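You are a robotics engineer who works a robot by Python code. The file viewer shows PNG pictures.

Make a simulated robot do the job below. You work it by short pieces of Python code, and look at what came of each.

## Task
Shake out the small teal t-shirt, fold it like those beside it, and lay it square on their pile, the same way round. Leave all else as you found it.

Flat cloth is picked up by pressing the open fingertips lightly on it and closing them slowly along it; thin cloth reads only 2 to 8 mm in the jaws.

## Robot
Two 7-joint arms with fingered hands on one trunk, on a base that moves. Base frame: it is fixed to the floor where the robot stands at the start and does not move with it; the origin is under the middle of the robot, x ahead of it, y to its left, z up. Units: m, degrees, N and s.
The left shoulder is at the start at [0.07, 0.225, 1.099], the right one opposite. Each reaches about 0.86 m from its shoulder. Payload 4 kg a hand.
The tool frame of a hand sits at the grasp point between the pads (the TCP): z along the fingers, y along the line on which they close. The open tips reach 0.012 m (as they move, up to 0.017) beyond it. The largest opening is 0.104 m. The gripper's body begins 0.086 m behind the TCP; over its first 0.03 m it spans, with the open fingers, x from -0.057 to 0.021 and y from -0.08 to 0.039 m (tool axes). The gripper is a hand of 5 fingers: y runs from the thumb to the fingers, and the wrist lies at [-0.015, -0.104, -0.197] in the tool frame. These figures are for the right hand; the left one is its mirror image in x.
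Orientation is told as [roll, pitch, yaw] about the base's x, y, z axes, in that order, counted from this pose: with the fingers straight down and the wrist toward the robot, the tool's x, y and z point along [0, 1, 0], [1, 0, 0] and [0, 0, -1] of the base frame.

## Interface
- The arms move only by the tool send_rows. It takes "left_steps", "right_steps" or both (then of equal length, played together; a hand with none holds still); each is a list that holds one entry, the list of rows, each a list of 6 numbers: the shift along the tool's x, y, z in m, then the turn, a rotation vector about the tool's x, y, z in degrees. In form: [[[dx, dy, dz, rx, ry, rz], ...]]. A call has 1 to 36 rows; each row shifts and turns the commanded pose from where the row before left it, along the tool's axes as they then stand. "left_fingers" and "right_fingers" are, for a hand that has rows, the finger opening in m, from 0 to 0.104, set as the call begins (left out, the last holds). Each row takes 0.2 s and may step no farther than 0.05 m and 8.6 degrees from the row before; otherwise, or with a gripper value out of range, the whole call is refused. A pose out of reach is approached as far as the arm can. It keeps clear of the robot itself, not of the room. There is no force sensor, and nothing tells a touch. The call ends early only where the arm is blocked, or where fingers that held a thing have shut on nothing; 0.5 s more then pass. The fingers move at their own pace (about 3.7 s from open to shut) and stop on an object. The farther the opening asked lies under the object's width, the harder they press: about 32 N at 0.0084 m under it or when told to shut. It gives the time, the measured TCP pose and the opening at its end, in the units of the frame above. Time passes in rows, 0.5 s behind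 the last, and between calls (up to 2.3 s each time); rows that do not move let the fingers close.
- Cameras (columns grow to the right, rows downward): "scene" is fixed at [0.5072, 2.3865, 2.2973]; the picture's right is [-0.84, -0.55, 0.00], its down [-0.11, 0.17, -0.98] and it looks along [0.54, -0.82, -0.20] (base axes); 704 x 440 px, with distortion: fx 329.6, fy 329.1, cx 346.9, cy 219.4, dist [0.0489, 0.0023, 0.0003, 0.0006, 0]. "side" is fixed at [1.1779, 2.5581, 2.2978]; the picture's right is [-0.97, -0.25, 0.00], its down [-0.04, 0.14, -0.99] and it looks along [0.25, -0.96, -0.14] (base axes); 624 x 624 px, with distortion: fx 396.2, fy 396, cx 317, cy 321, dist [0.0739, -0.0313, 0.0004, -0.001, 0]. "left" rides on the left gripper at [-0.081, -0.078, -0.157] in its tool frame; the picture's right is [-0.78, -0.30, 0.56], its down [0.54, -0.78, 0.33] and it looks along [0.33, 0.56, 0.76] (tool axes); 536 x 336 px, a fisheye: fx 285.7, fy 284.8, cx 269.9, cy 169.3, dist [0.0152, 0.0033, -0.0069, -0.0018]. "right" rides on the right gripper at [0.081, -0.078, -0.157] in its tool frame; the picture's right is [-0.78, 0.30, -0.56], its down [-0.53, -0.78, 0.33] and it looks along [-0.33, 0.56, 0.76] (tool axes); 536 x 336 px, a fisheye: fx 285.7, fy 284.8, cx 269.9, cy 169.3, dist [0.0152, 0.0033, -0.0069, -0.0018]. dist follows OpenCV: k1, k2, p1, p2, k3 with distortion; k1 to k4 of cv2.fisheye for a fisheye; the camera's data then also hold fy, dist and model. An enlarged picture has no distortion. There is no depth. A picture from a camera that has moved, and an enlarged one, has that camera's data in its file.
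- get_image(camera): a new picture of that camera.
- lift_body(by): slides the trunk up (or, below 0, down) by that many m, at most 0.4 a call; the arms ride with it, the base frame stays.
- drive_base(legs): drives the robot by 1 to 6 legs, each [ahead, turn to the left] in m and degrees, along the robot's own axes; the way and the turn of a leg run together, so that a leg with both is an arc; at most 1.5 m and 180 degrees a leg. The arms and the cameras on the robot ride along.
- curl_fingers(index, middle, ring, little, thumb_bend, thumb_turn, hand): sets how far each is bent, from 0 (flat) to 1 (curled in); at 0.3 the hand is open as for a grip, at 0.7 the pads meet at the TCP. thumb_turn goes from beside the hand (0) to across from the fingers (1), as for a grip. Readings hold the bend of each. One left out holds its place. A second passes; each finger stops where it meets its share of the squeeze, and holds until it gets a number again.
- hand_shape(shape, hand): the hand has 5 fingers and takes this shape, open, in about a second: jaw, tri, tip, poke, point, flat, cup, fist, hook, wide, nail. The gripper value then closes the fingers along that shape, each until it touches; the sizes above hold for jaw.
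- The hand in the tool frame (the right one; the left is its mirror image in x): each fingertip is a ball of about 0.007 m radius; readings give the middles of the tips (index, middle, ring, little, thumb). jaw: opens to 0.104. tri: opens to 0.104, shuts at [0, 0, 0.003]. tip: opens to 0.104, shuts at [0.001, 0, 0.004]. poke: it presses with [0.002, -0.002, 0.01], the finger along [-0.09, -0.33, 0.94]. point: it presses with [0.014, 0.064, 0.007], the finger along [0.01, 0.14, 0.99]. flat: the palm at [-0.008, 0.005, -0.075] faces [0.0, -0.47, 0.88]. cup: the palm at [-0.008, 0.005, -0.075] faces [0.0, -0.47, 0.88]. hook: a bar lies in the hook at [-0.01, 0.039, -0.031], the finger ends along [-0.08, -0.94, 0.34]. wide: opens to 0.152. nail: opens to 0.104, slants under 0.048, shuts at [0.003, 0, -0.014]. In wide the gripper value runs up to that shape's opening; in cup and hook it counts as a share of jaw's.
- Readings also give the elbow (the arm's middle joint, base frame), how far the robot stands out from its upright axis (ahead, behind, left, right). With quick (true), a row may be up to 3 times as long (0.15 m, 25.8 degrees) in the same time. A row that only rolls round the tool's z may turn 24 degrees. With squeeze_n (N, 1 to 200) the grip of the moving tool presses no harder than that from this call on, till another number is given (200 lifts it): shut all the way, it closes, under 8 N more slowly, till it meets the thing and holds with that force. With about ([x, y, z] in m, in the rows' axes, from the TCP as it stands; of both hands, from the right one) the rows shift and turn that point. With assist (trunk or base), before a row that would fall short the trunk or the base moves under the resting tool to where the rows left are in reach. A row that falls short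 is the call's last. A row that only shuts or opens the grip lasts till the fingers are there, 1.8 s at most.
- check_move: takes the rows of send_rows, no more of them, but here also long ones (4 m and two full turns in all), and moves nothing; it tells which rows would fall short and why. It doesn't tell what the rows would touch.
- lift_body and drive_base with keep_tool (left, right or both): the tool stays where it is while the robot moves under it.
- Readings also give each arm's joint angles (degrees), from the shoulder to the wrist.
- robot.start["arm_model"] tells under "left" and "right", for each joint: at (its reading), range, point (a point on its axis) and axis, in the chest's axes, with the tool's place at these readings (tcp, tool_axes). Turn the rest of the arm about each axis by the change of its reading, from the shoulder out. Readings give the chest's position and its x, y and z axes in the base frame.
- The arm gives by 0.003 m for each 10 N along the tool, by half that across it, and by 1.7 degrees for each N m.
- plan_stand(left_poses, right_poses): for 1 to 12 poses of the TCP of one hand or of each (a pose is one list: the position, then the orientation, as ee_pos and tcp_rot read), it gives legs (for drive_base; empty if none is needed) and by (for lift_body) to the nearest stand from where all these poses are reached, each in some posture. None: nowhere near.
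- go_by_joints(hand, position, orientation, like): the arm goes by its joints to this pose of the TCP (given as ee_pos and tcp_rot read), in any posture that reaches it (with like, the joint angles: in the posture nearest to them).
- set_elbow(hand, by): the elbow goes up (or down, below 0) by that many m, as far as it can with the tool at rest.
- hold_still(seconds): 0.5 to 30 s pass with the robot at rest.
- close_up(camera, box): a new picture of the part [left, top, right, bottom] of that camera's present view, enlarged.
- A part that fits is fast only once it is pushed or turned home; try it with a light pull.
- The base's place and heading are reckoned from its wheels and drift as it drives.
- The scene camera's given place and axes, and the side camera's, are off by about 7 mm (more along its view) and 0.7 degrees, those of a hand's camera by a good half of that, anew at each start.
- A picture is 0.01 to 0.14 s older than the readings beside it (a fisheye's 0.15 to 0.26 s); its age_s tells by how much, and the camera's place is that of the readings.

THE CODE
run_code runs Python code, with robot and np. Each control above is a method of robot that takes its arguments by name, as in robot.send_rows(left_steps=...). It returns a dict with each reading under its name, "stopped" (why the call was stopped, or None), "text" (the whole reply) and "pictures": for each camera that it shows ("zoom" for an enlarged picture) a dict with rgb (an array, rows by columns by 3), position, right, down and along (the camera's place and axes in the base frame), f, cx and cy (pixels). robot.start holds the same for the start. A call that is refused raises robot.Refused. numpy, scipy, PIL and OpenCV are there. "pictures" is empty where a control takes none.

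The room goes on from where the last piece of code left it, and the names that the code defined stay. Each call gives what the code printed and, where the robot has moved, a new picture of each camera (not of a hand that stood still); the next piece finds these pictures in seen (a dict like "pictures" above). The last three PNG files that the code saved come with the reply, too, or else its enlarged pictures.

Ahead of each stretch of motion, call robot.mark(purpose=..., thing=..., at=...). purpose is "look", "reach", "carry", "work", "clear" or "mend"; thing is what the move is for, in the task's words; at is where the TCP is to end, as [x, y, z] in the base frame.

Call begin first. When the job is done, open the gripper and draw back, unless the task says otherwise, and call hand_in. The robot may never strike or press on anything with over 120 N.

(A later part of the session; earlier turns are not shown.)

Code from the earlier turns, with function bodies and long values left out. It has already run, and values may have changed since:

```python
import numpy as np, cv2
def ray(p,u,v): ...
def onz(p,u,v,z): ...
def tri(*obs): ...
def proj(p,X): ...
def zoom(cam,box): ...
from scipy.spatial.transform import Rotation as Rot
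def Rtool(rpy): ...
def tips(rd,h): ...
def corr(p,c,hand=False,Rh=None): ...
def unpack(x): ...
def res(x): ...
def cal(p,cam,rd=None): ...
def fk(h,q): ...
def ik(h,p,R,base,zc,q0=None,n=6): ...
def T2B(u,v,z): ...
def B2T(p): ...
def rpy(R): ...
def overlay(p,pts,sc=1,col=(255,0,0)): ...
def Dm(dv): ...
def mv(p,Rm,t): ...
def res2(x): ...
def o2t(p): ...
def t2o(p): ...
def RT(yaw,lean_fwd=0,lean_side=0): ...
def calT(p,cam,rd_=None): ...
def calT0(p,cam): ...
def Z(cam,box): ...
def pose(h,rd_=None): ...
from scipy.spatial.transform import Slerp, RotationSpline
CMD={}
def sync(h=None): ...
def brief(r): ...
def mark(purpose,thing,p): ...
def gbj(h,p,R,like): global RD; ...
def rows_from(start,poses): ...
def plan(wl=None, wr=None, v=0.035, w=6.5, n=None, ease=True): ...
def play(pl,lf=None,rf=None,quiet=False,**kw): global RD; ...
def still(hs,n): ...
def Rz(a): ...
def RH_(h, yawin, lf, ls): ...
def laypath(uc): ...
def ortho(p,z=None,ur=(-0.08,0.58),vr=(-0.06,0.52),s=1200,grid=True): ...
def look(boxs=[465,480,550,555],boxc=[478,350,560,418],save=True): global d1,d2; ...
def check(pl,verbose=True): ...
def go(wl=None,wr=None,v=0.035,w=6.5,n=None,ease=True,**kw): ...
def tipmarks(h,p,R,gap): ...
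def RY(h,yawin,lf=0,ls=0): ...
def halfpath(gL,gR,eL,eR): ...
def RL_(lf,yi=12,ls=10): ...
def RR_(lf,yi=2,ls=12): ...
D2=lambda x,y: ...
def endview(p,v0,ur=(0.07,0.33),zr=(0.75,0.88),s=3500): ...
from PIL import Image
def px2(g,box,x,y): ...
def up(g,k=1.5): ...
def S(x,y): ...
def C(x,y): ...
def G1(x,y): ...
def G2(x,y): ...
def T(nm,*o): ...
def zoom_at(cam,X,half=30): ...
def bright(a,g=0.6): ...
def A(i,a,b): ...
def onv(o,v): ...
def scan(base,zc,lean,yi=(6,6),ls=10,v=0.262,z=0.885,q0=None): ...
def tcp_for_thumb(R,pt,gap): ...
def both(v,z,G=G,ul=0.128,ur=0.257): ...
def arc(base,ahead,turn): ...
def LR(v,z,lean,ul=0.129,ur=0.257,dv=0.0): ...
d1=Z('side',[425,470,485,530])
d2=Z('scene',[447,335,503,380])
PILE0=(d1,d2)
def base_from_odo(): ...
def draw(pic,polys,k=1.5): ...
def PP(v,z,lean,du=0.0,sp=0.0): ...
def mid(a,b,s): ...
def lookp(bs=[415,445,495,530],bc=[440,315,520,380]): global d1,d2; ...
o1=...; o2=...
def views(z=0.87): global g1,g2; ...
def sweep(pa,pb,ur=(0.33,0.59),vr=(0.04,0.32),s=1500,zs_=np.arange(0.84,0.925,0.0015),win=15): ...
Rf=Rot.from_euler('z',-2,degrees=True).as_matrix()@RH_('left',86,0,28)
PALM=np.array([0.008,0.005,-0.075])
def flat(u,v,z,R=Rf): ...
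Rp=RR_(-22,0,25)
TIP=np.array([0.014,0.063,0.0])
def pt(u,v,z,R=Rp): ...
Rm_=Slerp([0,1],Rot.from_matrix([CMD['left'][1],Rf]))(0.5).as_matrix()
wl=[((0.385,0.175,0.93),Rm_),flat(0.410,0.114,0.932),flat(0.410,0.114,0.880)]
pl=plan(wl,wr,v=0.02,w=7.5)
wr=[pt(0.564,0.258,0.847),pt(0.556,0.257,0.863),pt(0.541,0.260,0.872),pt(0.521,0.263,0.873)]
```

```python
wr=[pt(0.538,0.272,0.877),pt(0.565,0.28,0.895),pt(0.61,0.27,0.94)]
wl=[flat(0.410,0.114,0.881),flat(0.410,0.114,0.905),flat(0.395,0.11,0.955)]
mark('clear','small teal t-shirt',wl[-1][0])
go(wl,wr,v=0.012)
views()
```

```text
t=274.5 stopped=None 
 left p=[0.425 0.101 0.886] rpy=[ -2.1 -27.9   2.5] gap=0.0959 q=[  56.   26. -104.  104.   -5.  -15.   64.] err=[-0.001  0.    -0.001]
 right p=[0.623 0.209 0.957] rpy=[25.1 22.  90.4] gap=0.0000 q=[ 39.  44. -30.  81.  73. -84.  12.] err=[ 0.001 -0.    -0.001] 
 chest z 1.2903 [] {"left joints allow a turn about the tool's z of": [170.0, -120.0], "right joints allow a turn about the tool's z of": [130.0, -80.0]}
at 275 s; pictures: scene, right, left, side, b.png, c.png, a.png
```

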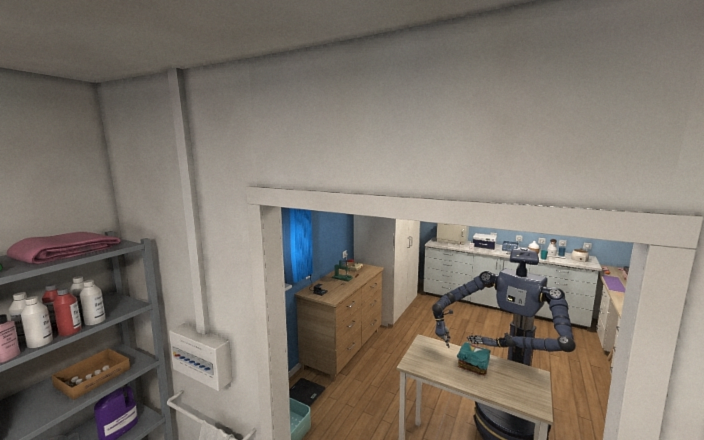

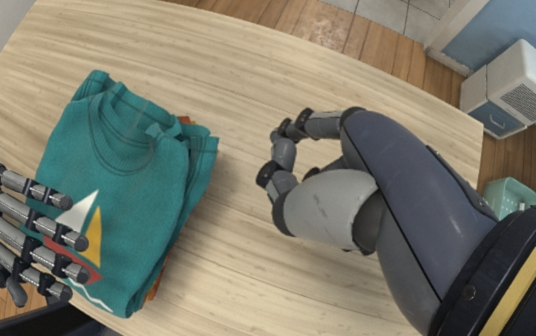

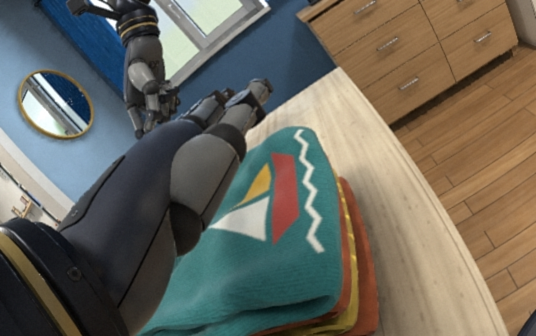

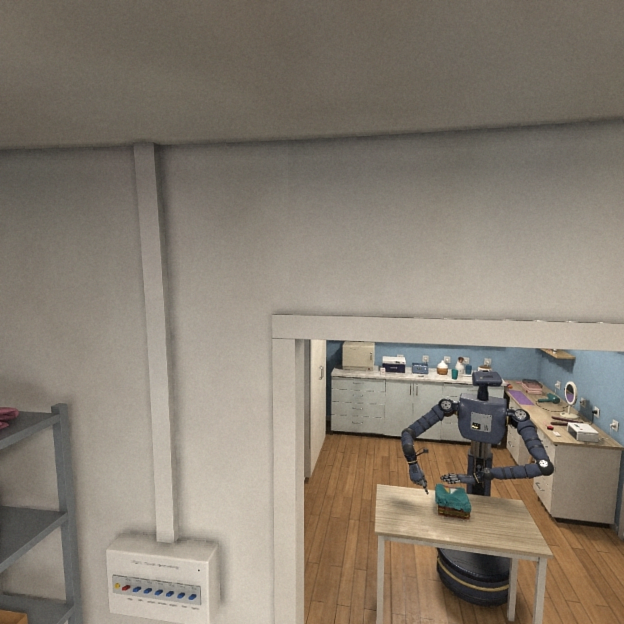

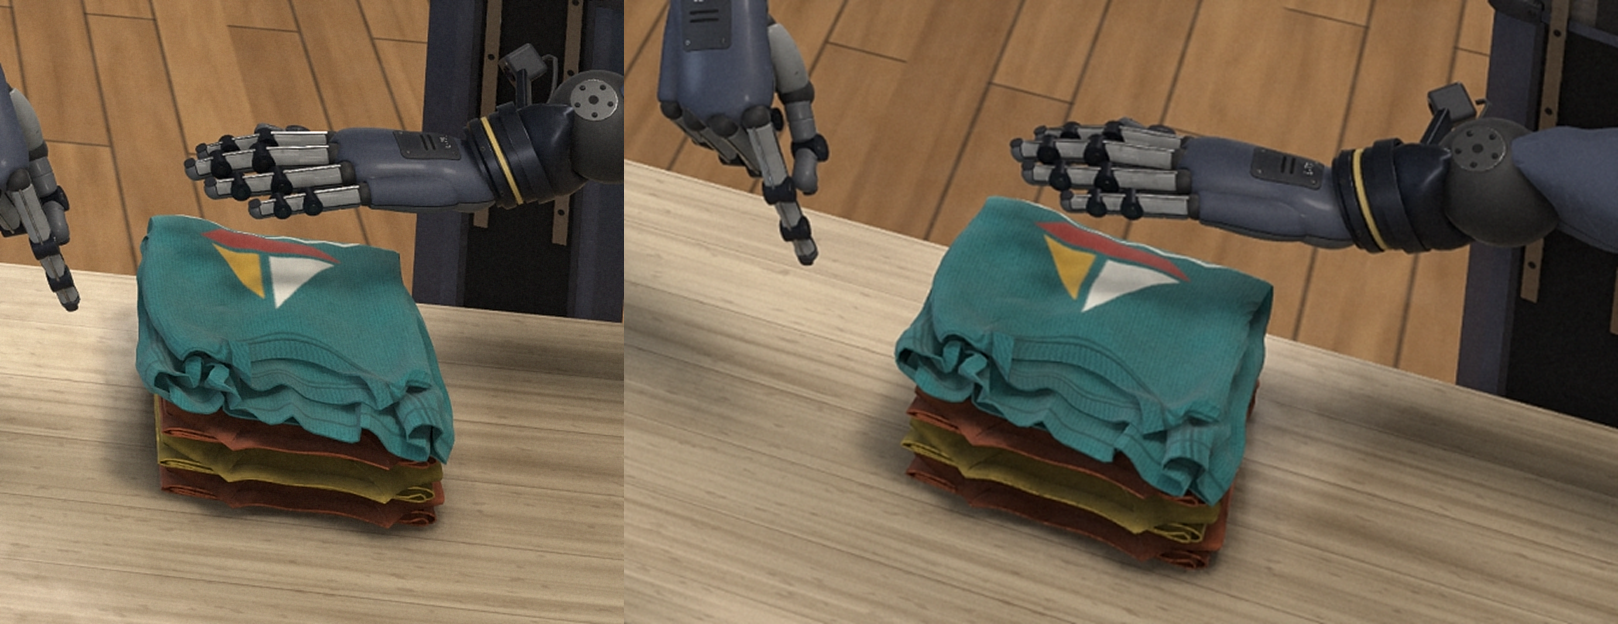

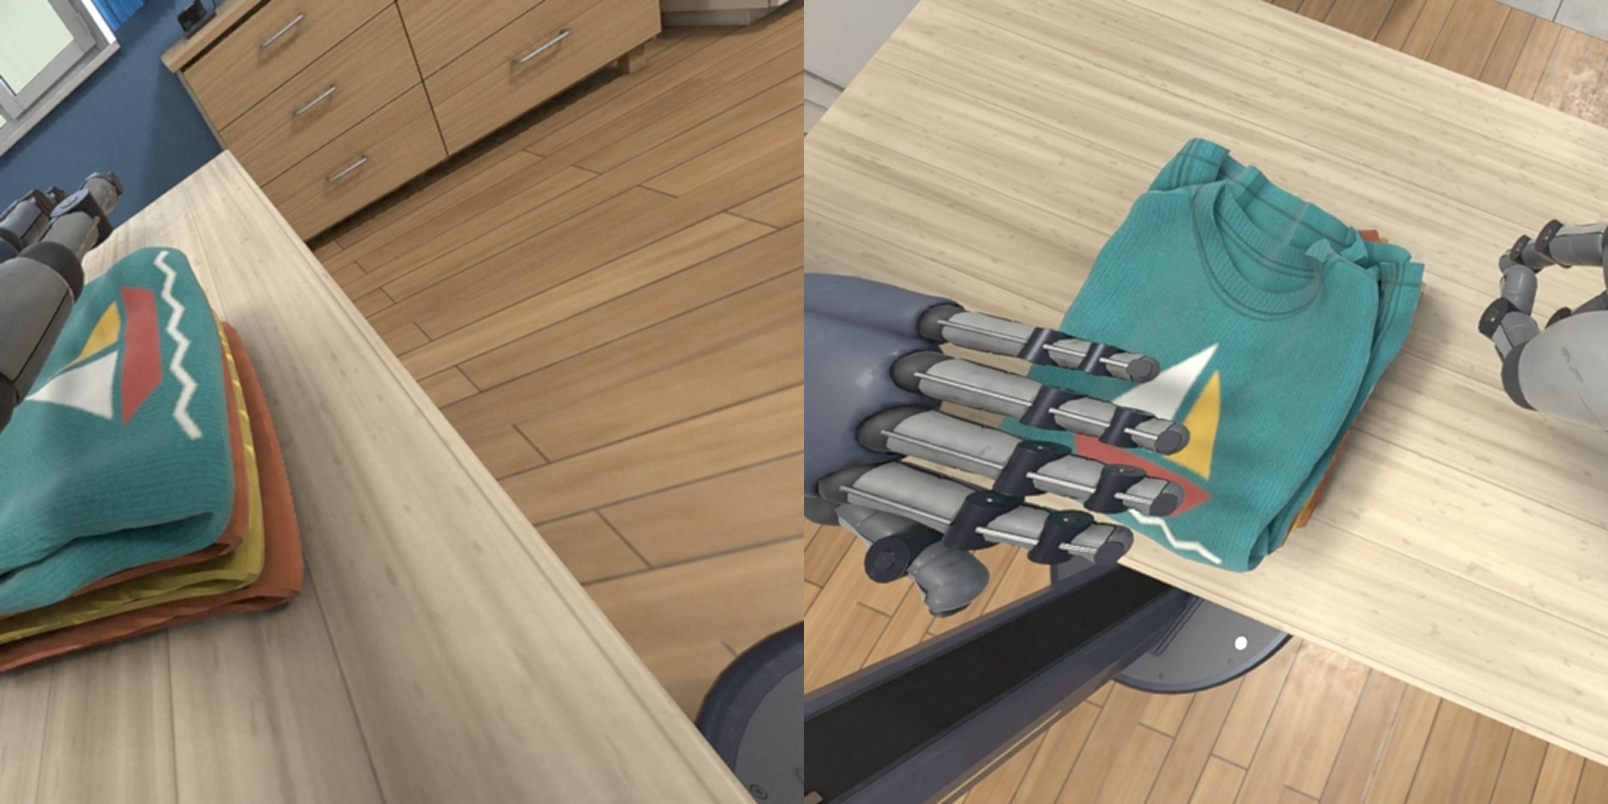

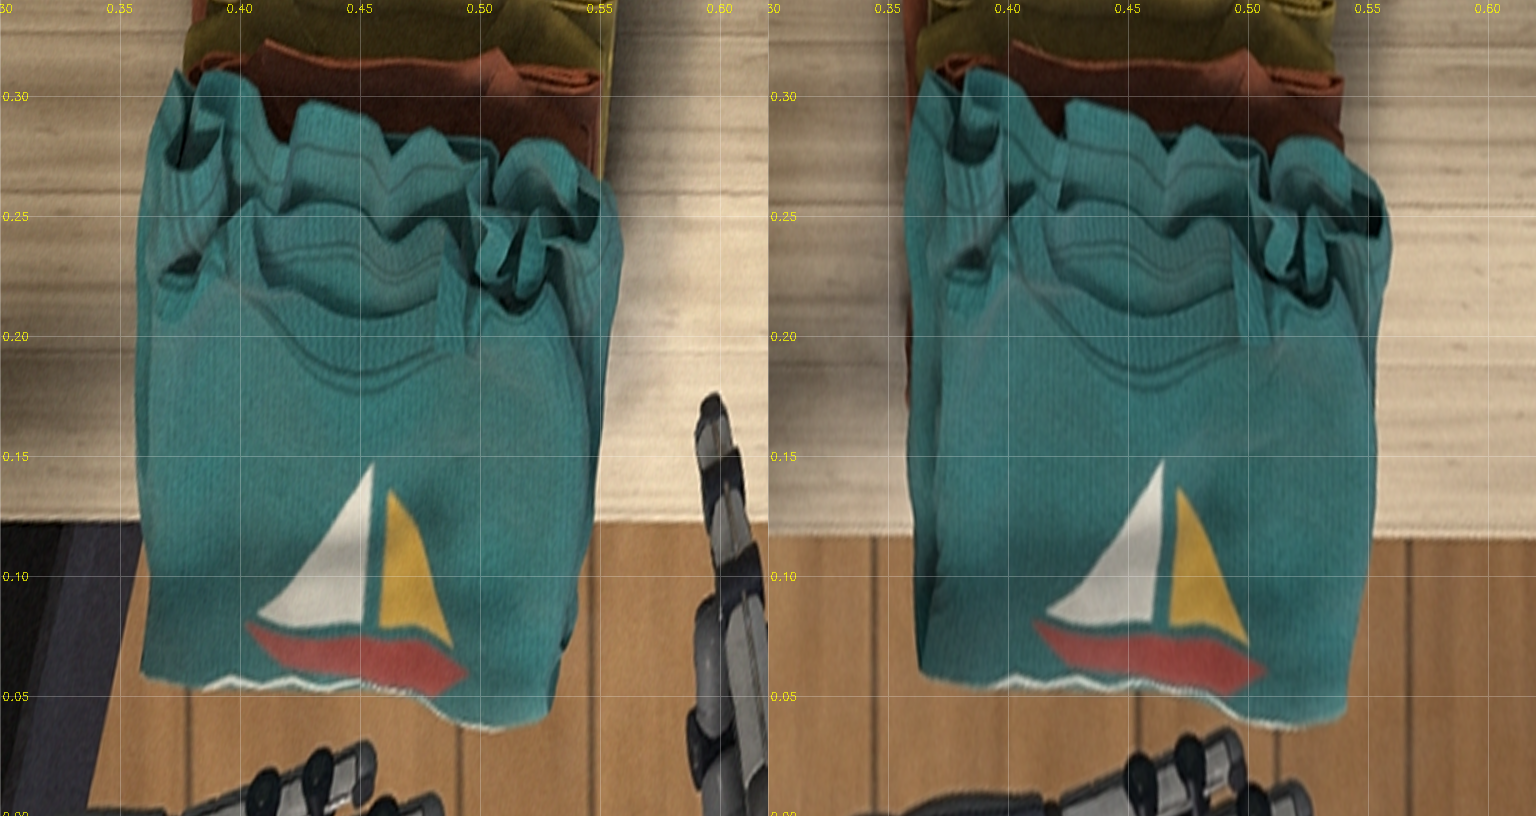

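```python
for nm,s,c in [('sail top',(275,309),(1083,312)),('sail L',(334,265),(1177,282)),('hull R',(202,234),(1036,223)),('hull L',(340,262),(1189,280)),('yellow R',(215,247),(1044,236)),('fold L',(399,255),(1273,286)),('fold R',(151,217),(990,197)),('R loop',(152,383),(896,360)),('L loop',(446,463),(1213,503)),('neck L',(393,402),(1160,429)),('neck R',(251,376),(1013,372)),('pile neck L',(391,467),(1147,497)),('pile neck R',(229,444),(968,442))]:
    T(nm,S(*s),C(*c))
a=Z('side',[425,470,485,530]); b=Z('scene',[447,335,503,380])
top=np.hstack([PILE0[0]['rgb'],cv2.resize(PILE0[1]['rgb'],(994,624))]); bot=np.hstack([a['rgb'],cv2.resize(b['rgb'],(994,624))])
Image.fromarray(np.vstack([top[120:600],bot[120:600]])).save('b.png')
```

```text
sail top [0.46  0.173 0.885] 0.0001
sail L [0.413 0.12  0.89 ] 0.0002
hull R [0.501 0.105 0.896] 0.0001
hull L [0.407 0.109 0.887] 0.0001
yellow R [0.494 0.118 0.896] 0.0008
fold L [0.361 0.076 0.878] 0.0005
fold R [0.533 0.083 0.893] 0.0
R loop [0.553 0.272 0.881] 0.0008
L loop [0.367 0.287 0.856] 0.0002
neck L [0.4   0.277 0.888] 0.0006
neck R [0.487 0.256 0.884] 0.0001
pile neck L [0.403 0.294 0.852] 0.0005
pile neck R [0.505 0.292 0.854] 0.0017
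at 275 s; pictures: b.png
```

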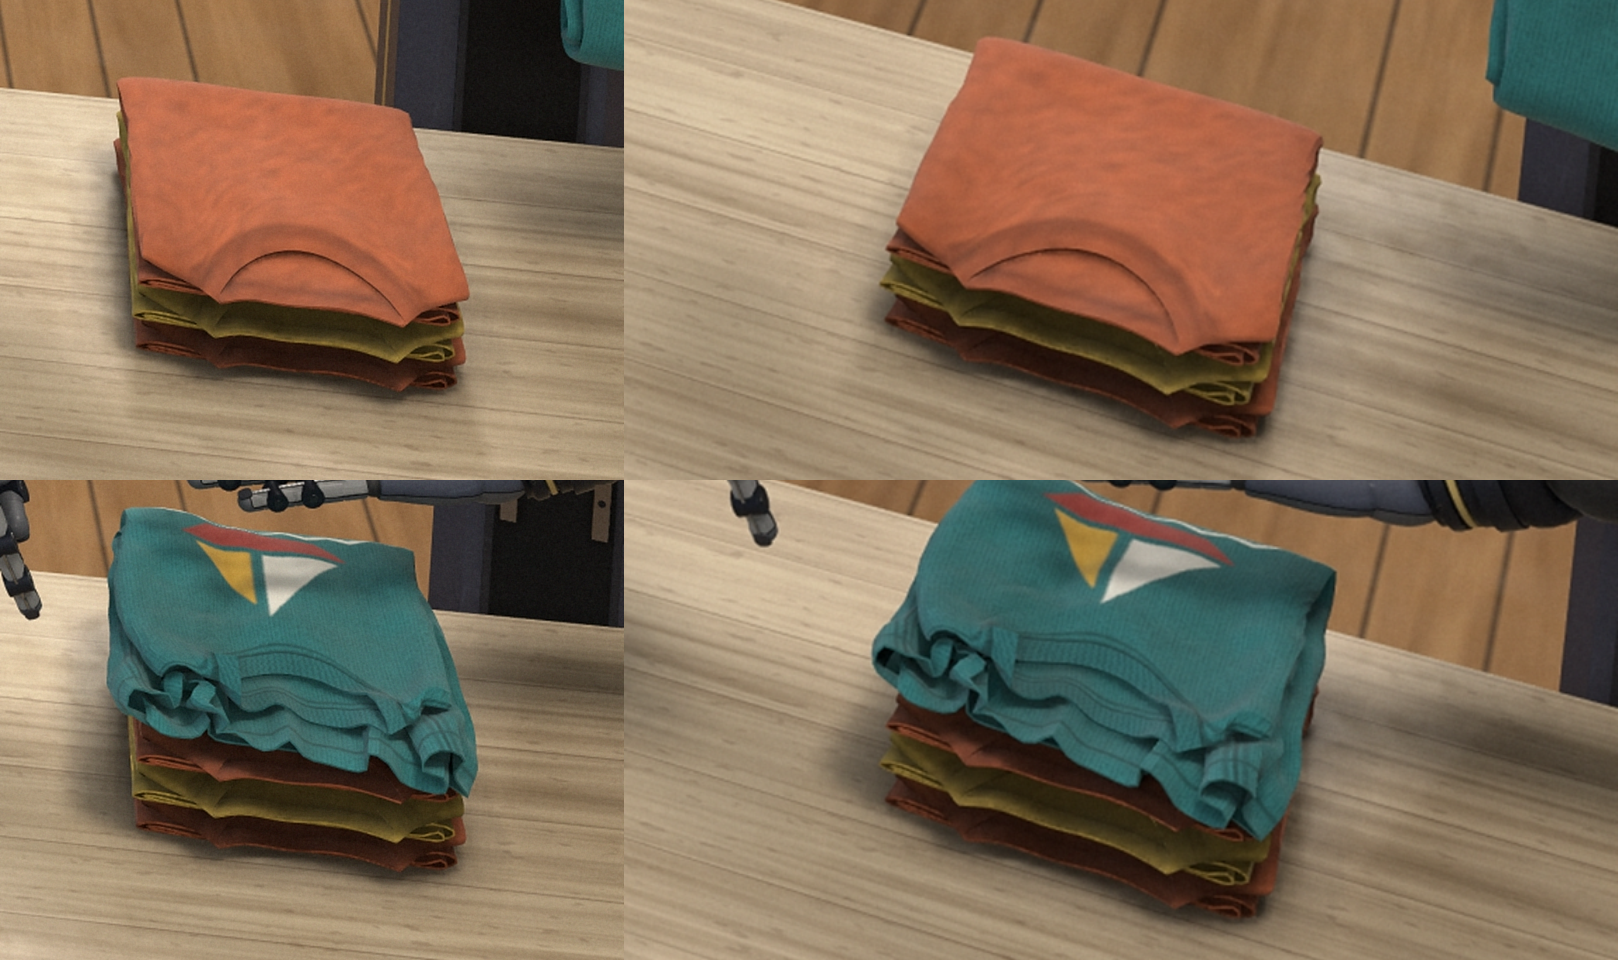

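```python
RD=robot.hand_shape(shape='jaw',hand='right')
wl=[flat(0.20,0.02,1.02,RH_('left',65,8,20))]
wr=[((0.66,0.06,1.01),RR_(5,0,15))]
mark('clear','small teal t-shirt',wl[-1][0])
go(wl,wr,v=0.03)
print(RD['left_finger_gap'],RD['right_finger_gap'])
lookp([400,440,520,540],[425,310,545,390])
o1=ortho(d1,z=0.875,ur=(0.3,0.62),vr=(0.0,0.34),s=2400); o2=ortho(d2,z=0.875,ur=(0.3,0.62),vr=(0.0,0.34),s=2400)
Image.fromarray(np.hstack([o1,o2])).save('a.png')
```

```text
check 10 left hand would fall short: row 9, 10 (row 9: joint 4 at its end (1 is at the shoulder); short by 0.014 m and 1.0 degrees; the last pose is in reach with the trunk moved by 0.05 m; with assist the robot looks for a place from which the rows are in reach)
Traceback (most recent call last):
  File "code137", line 5, in <module>
    go(wl,wr,v=0.03)
    ~~^^^^^^^^^^^^^^
  File "code42", line 11, in go
    if not check(pl,False): raise RuntimeError('not in reach; nothing moved')
                            ^^^^^^^^^^^^^^^^^^^^^^^^^^^^^^^^^^^^^^^^^^^^^^^^^
RuntimeError: not in reach; nothing moved
at 275 s; pictures: scene, right, side
```

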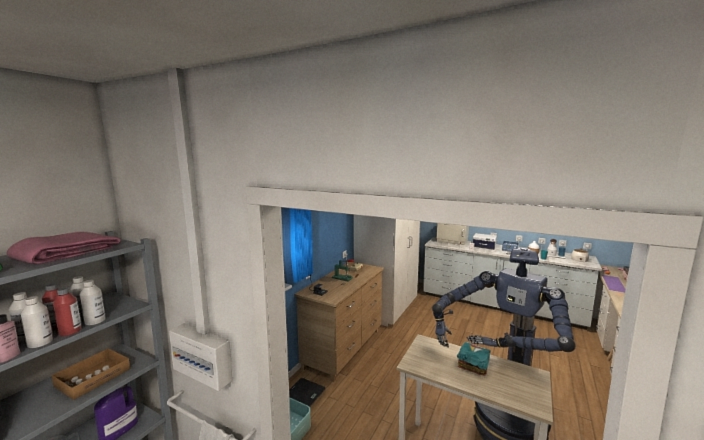

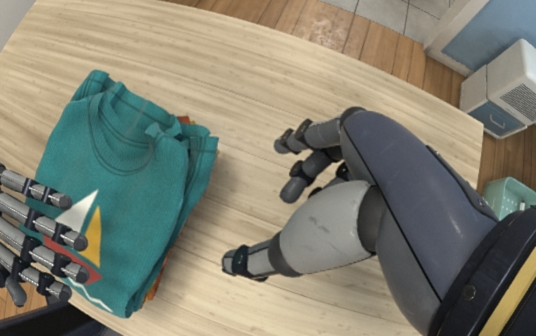

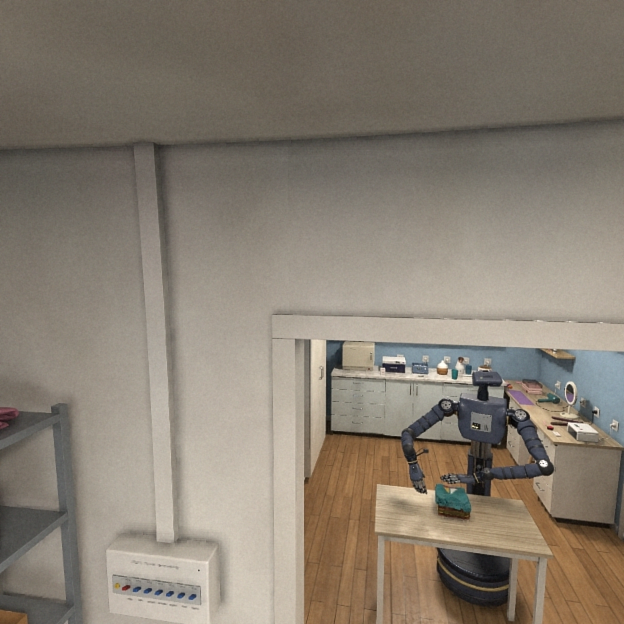

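```python
for wl in ([flat(0.17,0.10,1.0,RH_('left',60,8,18))],[flat(0.18,0.13,0.99,RH_('left',65,5,18))]):
    pl=plan(wl,wr,v=0.03)
    if check(pl): 
        mark('clear','small teal t-shirt',wl[-1][0]); play(pl,rf=0.1); break
print(RD['left_finger_gap'],RD['right_finger_gap'])
lookp([400,440,520,540],[425,310,545,390])
a=Z('side',[425,470,485,530]); b=Z('scene',[447,335,503,380])
o1=ortho(a,z=0.875,ur=(0.3,0.62),vr=(0.0,0.34),s=2400); o2=ortho(b,z=0.875,ur=(0.3,0.62),vr=(0.0,0.34),s=2400)
Image.fromarray(np.hstack([o1,o2])).save('a.png')
```

```text
check 10 every row is in reach
t=278.2 stopped=None 
 left p=[0.192 0.101 0.928] rpy=[ -2.1 -19.6  28.9] gap=0.0959 q=[ 43.  68. -98. 139. -17. -34.  72.] err=[-0.001  0.    -0.   ]
 right p=[0.66  0.06  1.008] rpy=[15.1 -5.1 89.9] gap=0.0976 q=[-34.  63.  29. 122.  82. -53.   1.] err=[ 0.     0.    -0.002] 
 chest z 1.2899 [] {"left joints allow a turn about the tool's z of": [60.0, -50.0], "right joints allow a turn about the tool's z of": [150.0, -180.0]}
0.0959 0.0976
at 278 s; pictures: scene, right, left, side, b.png, a.png
```

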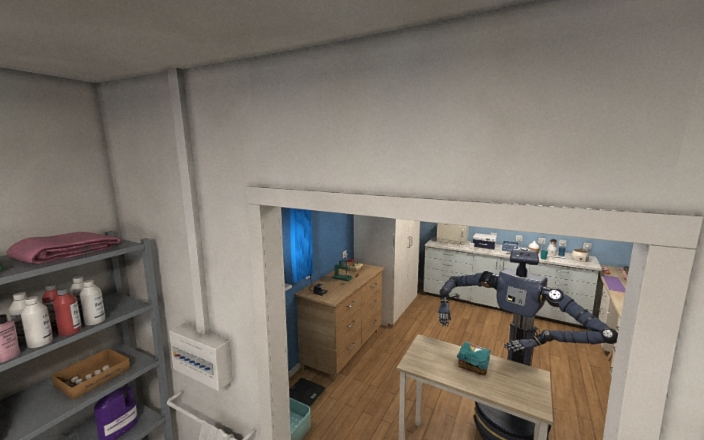

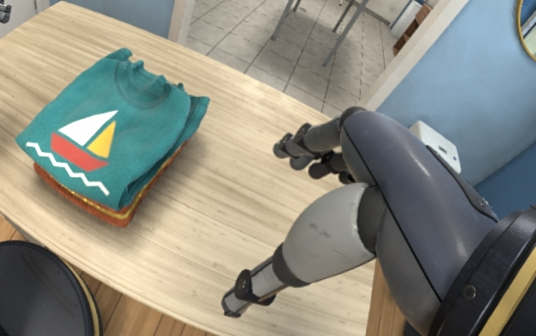

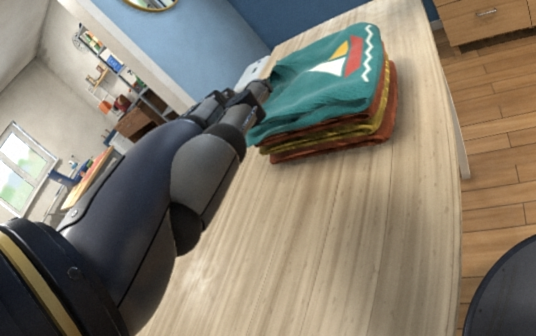

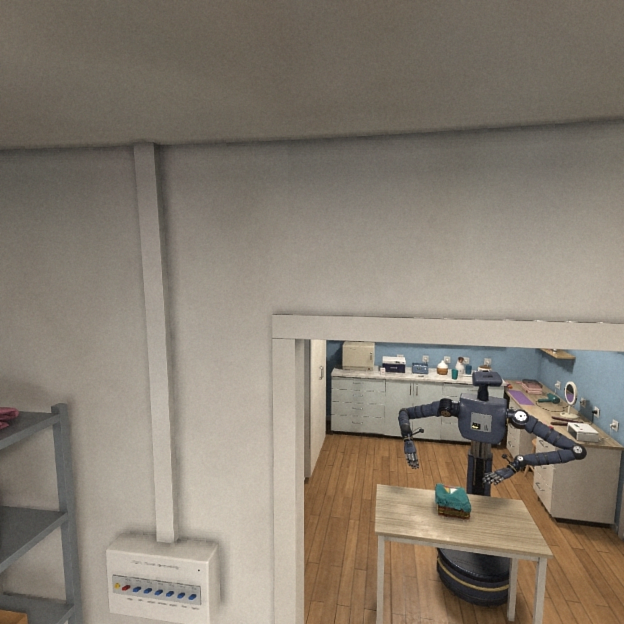

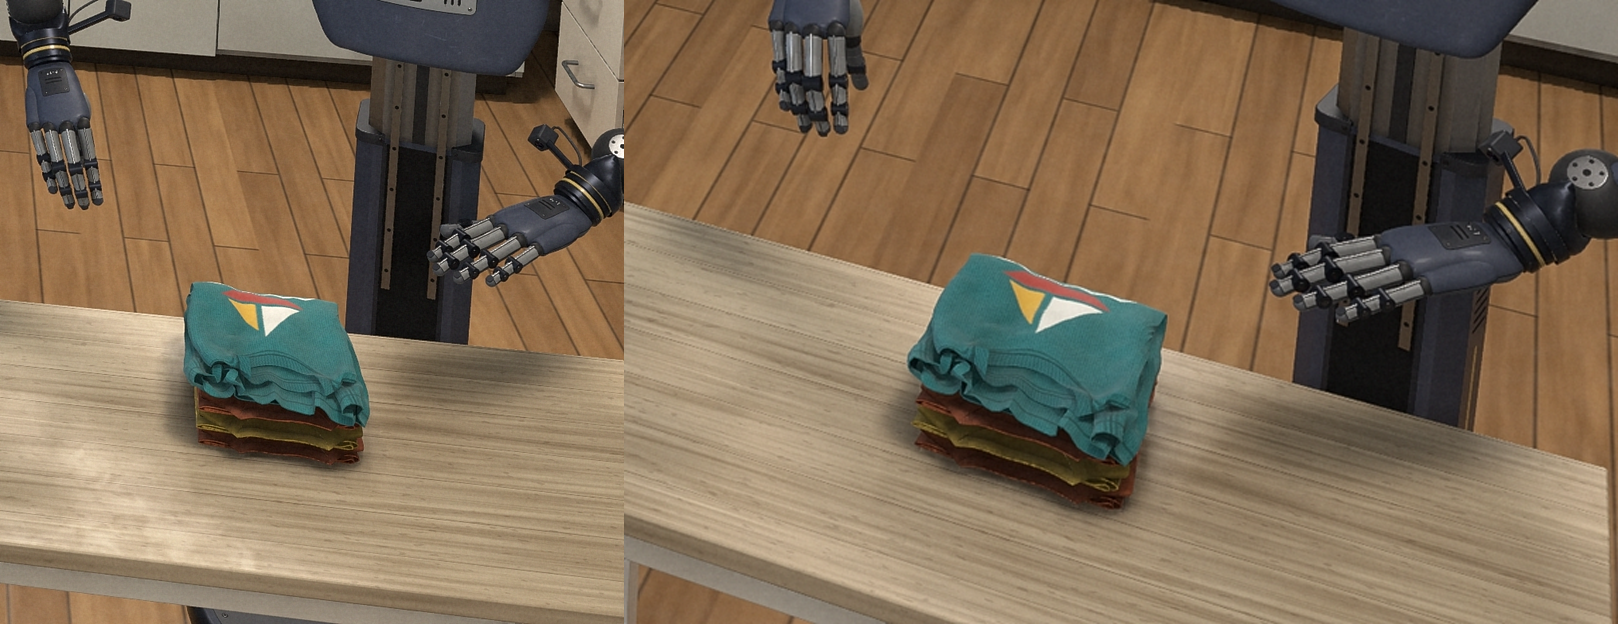

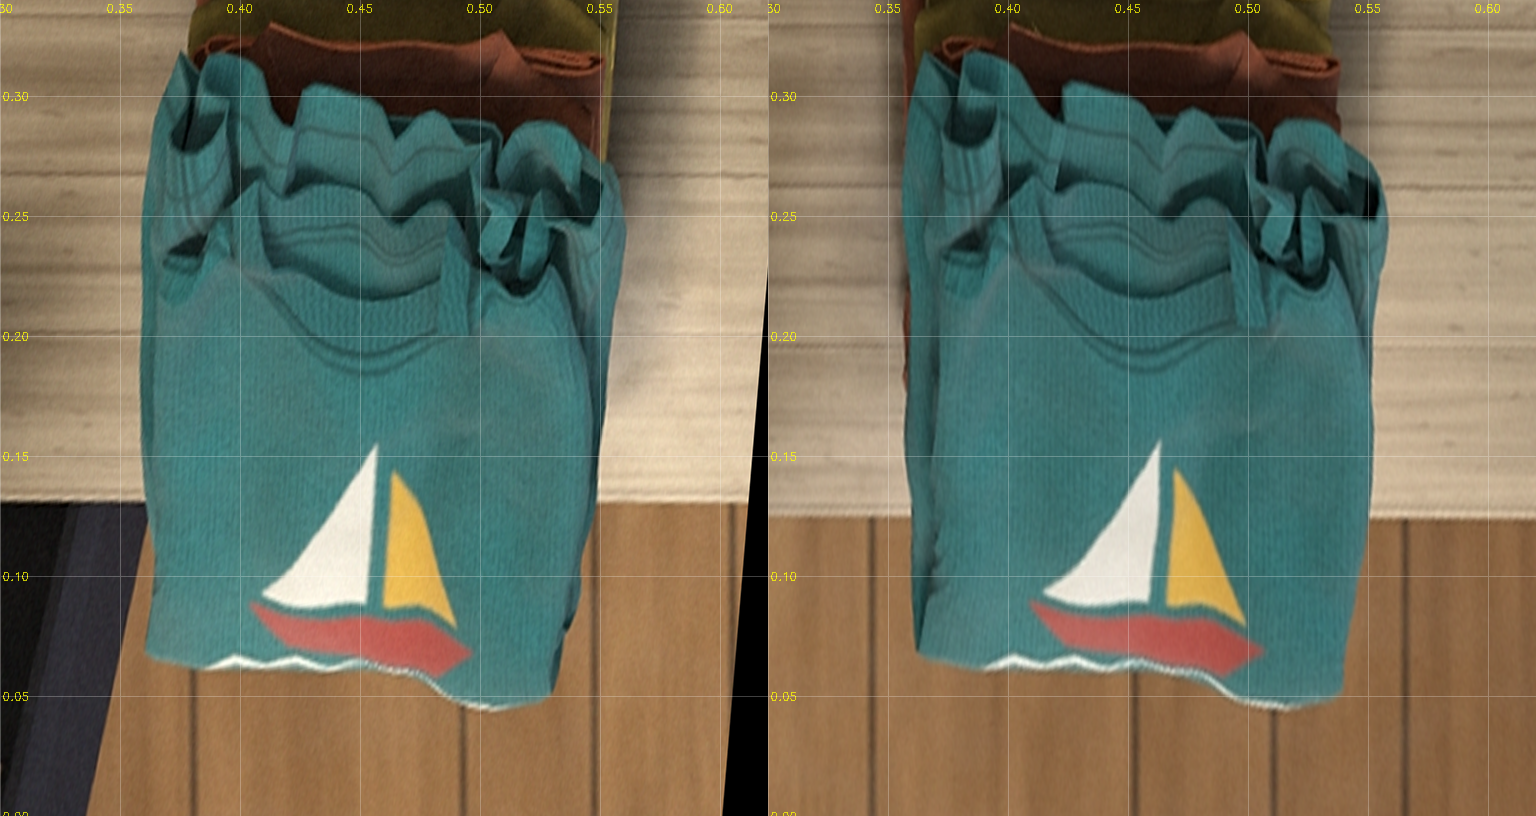

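Request:
hand_in()

```text
Handed in.
```

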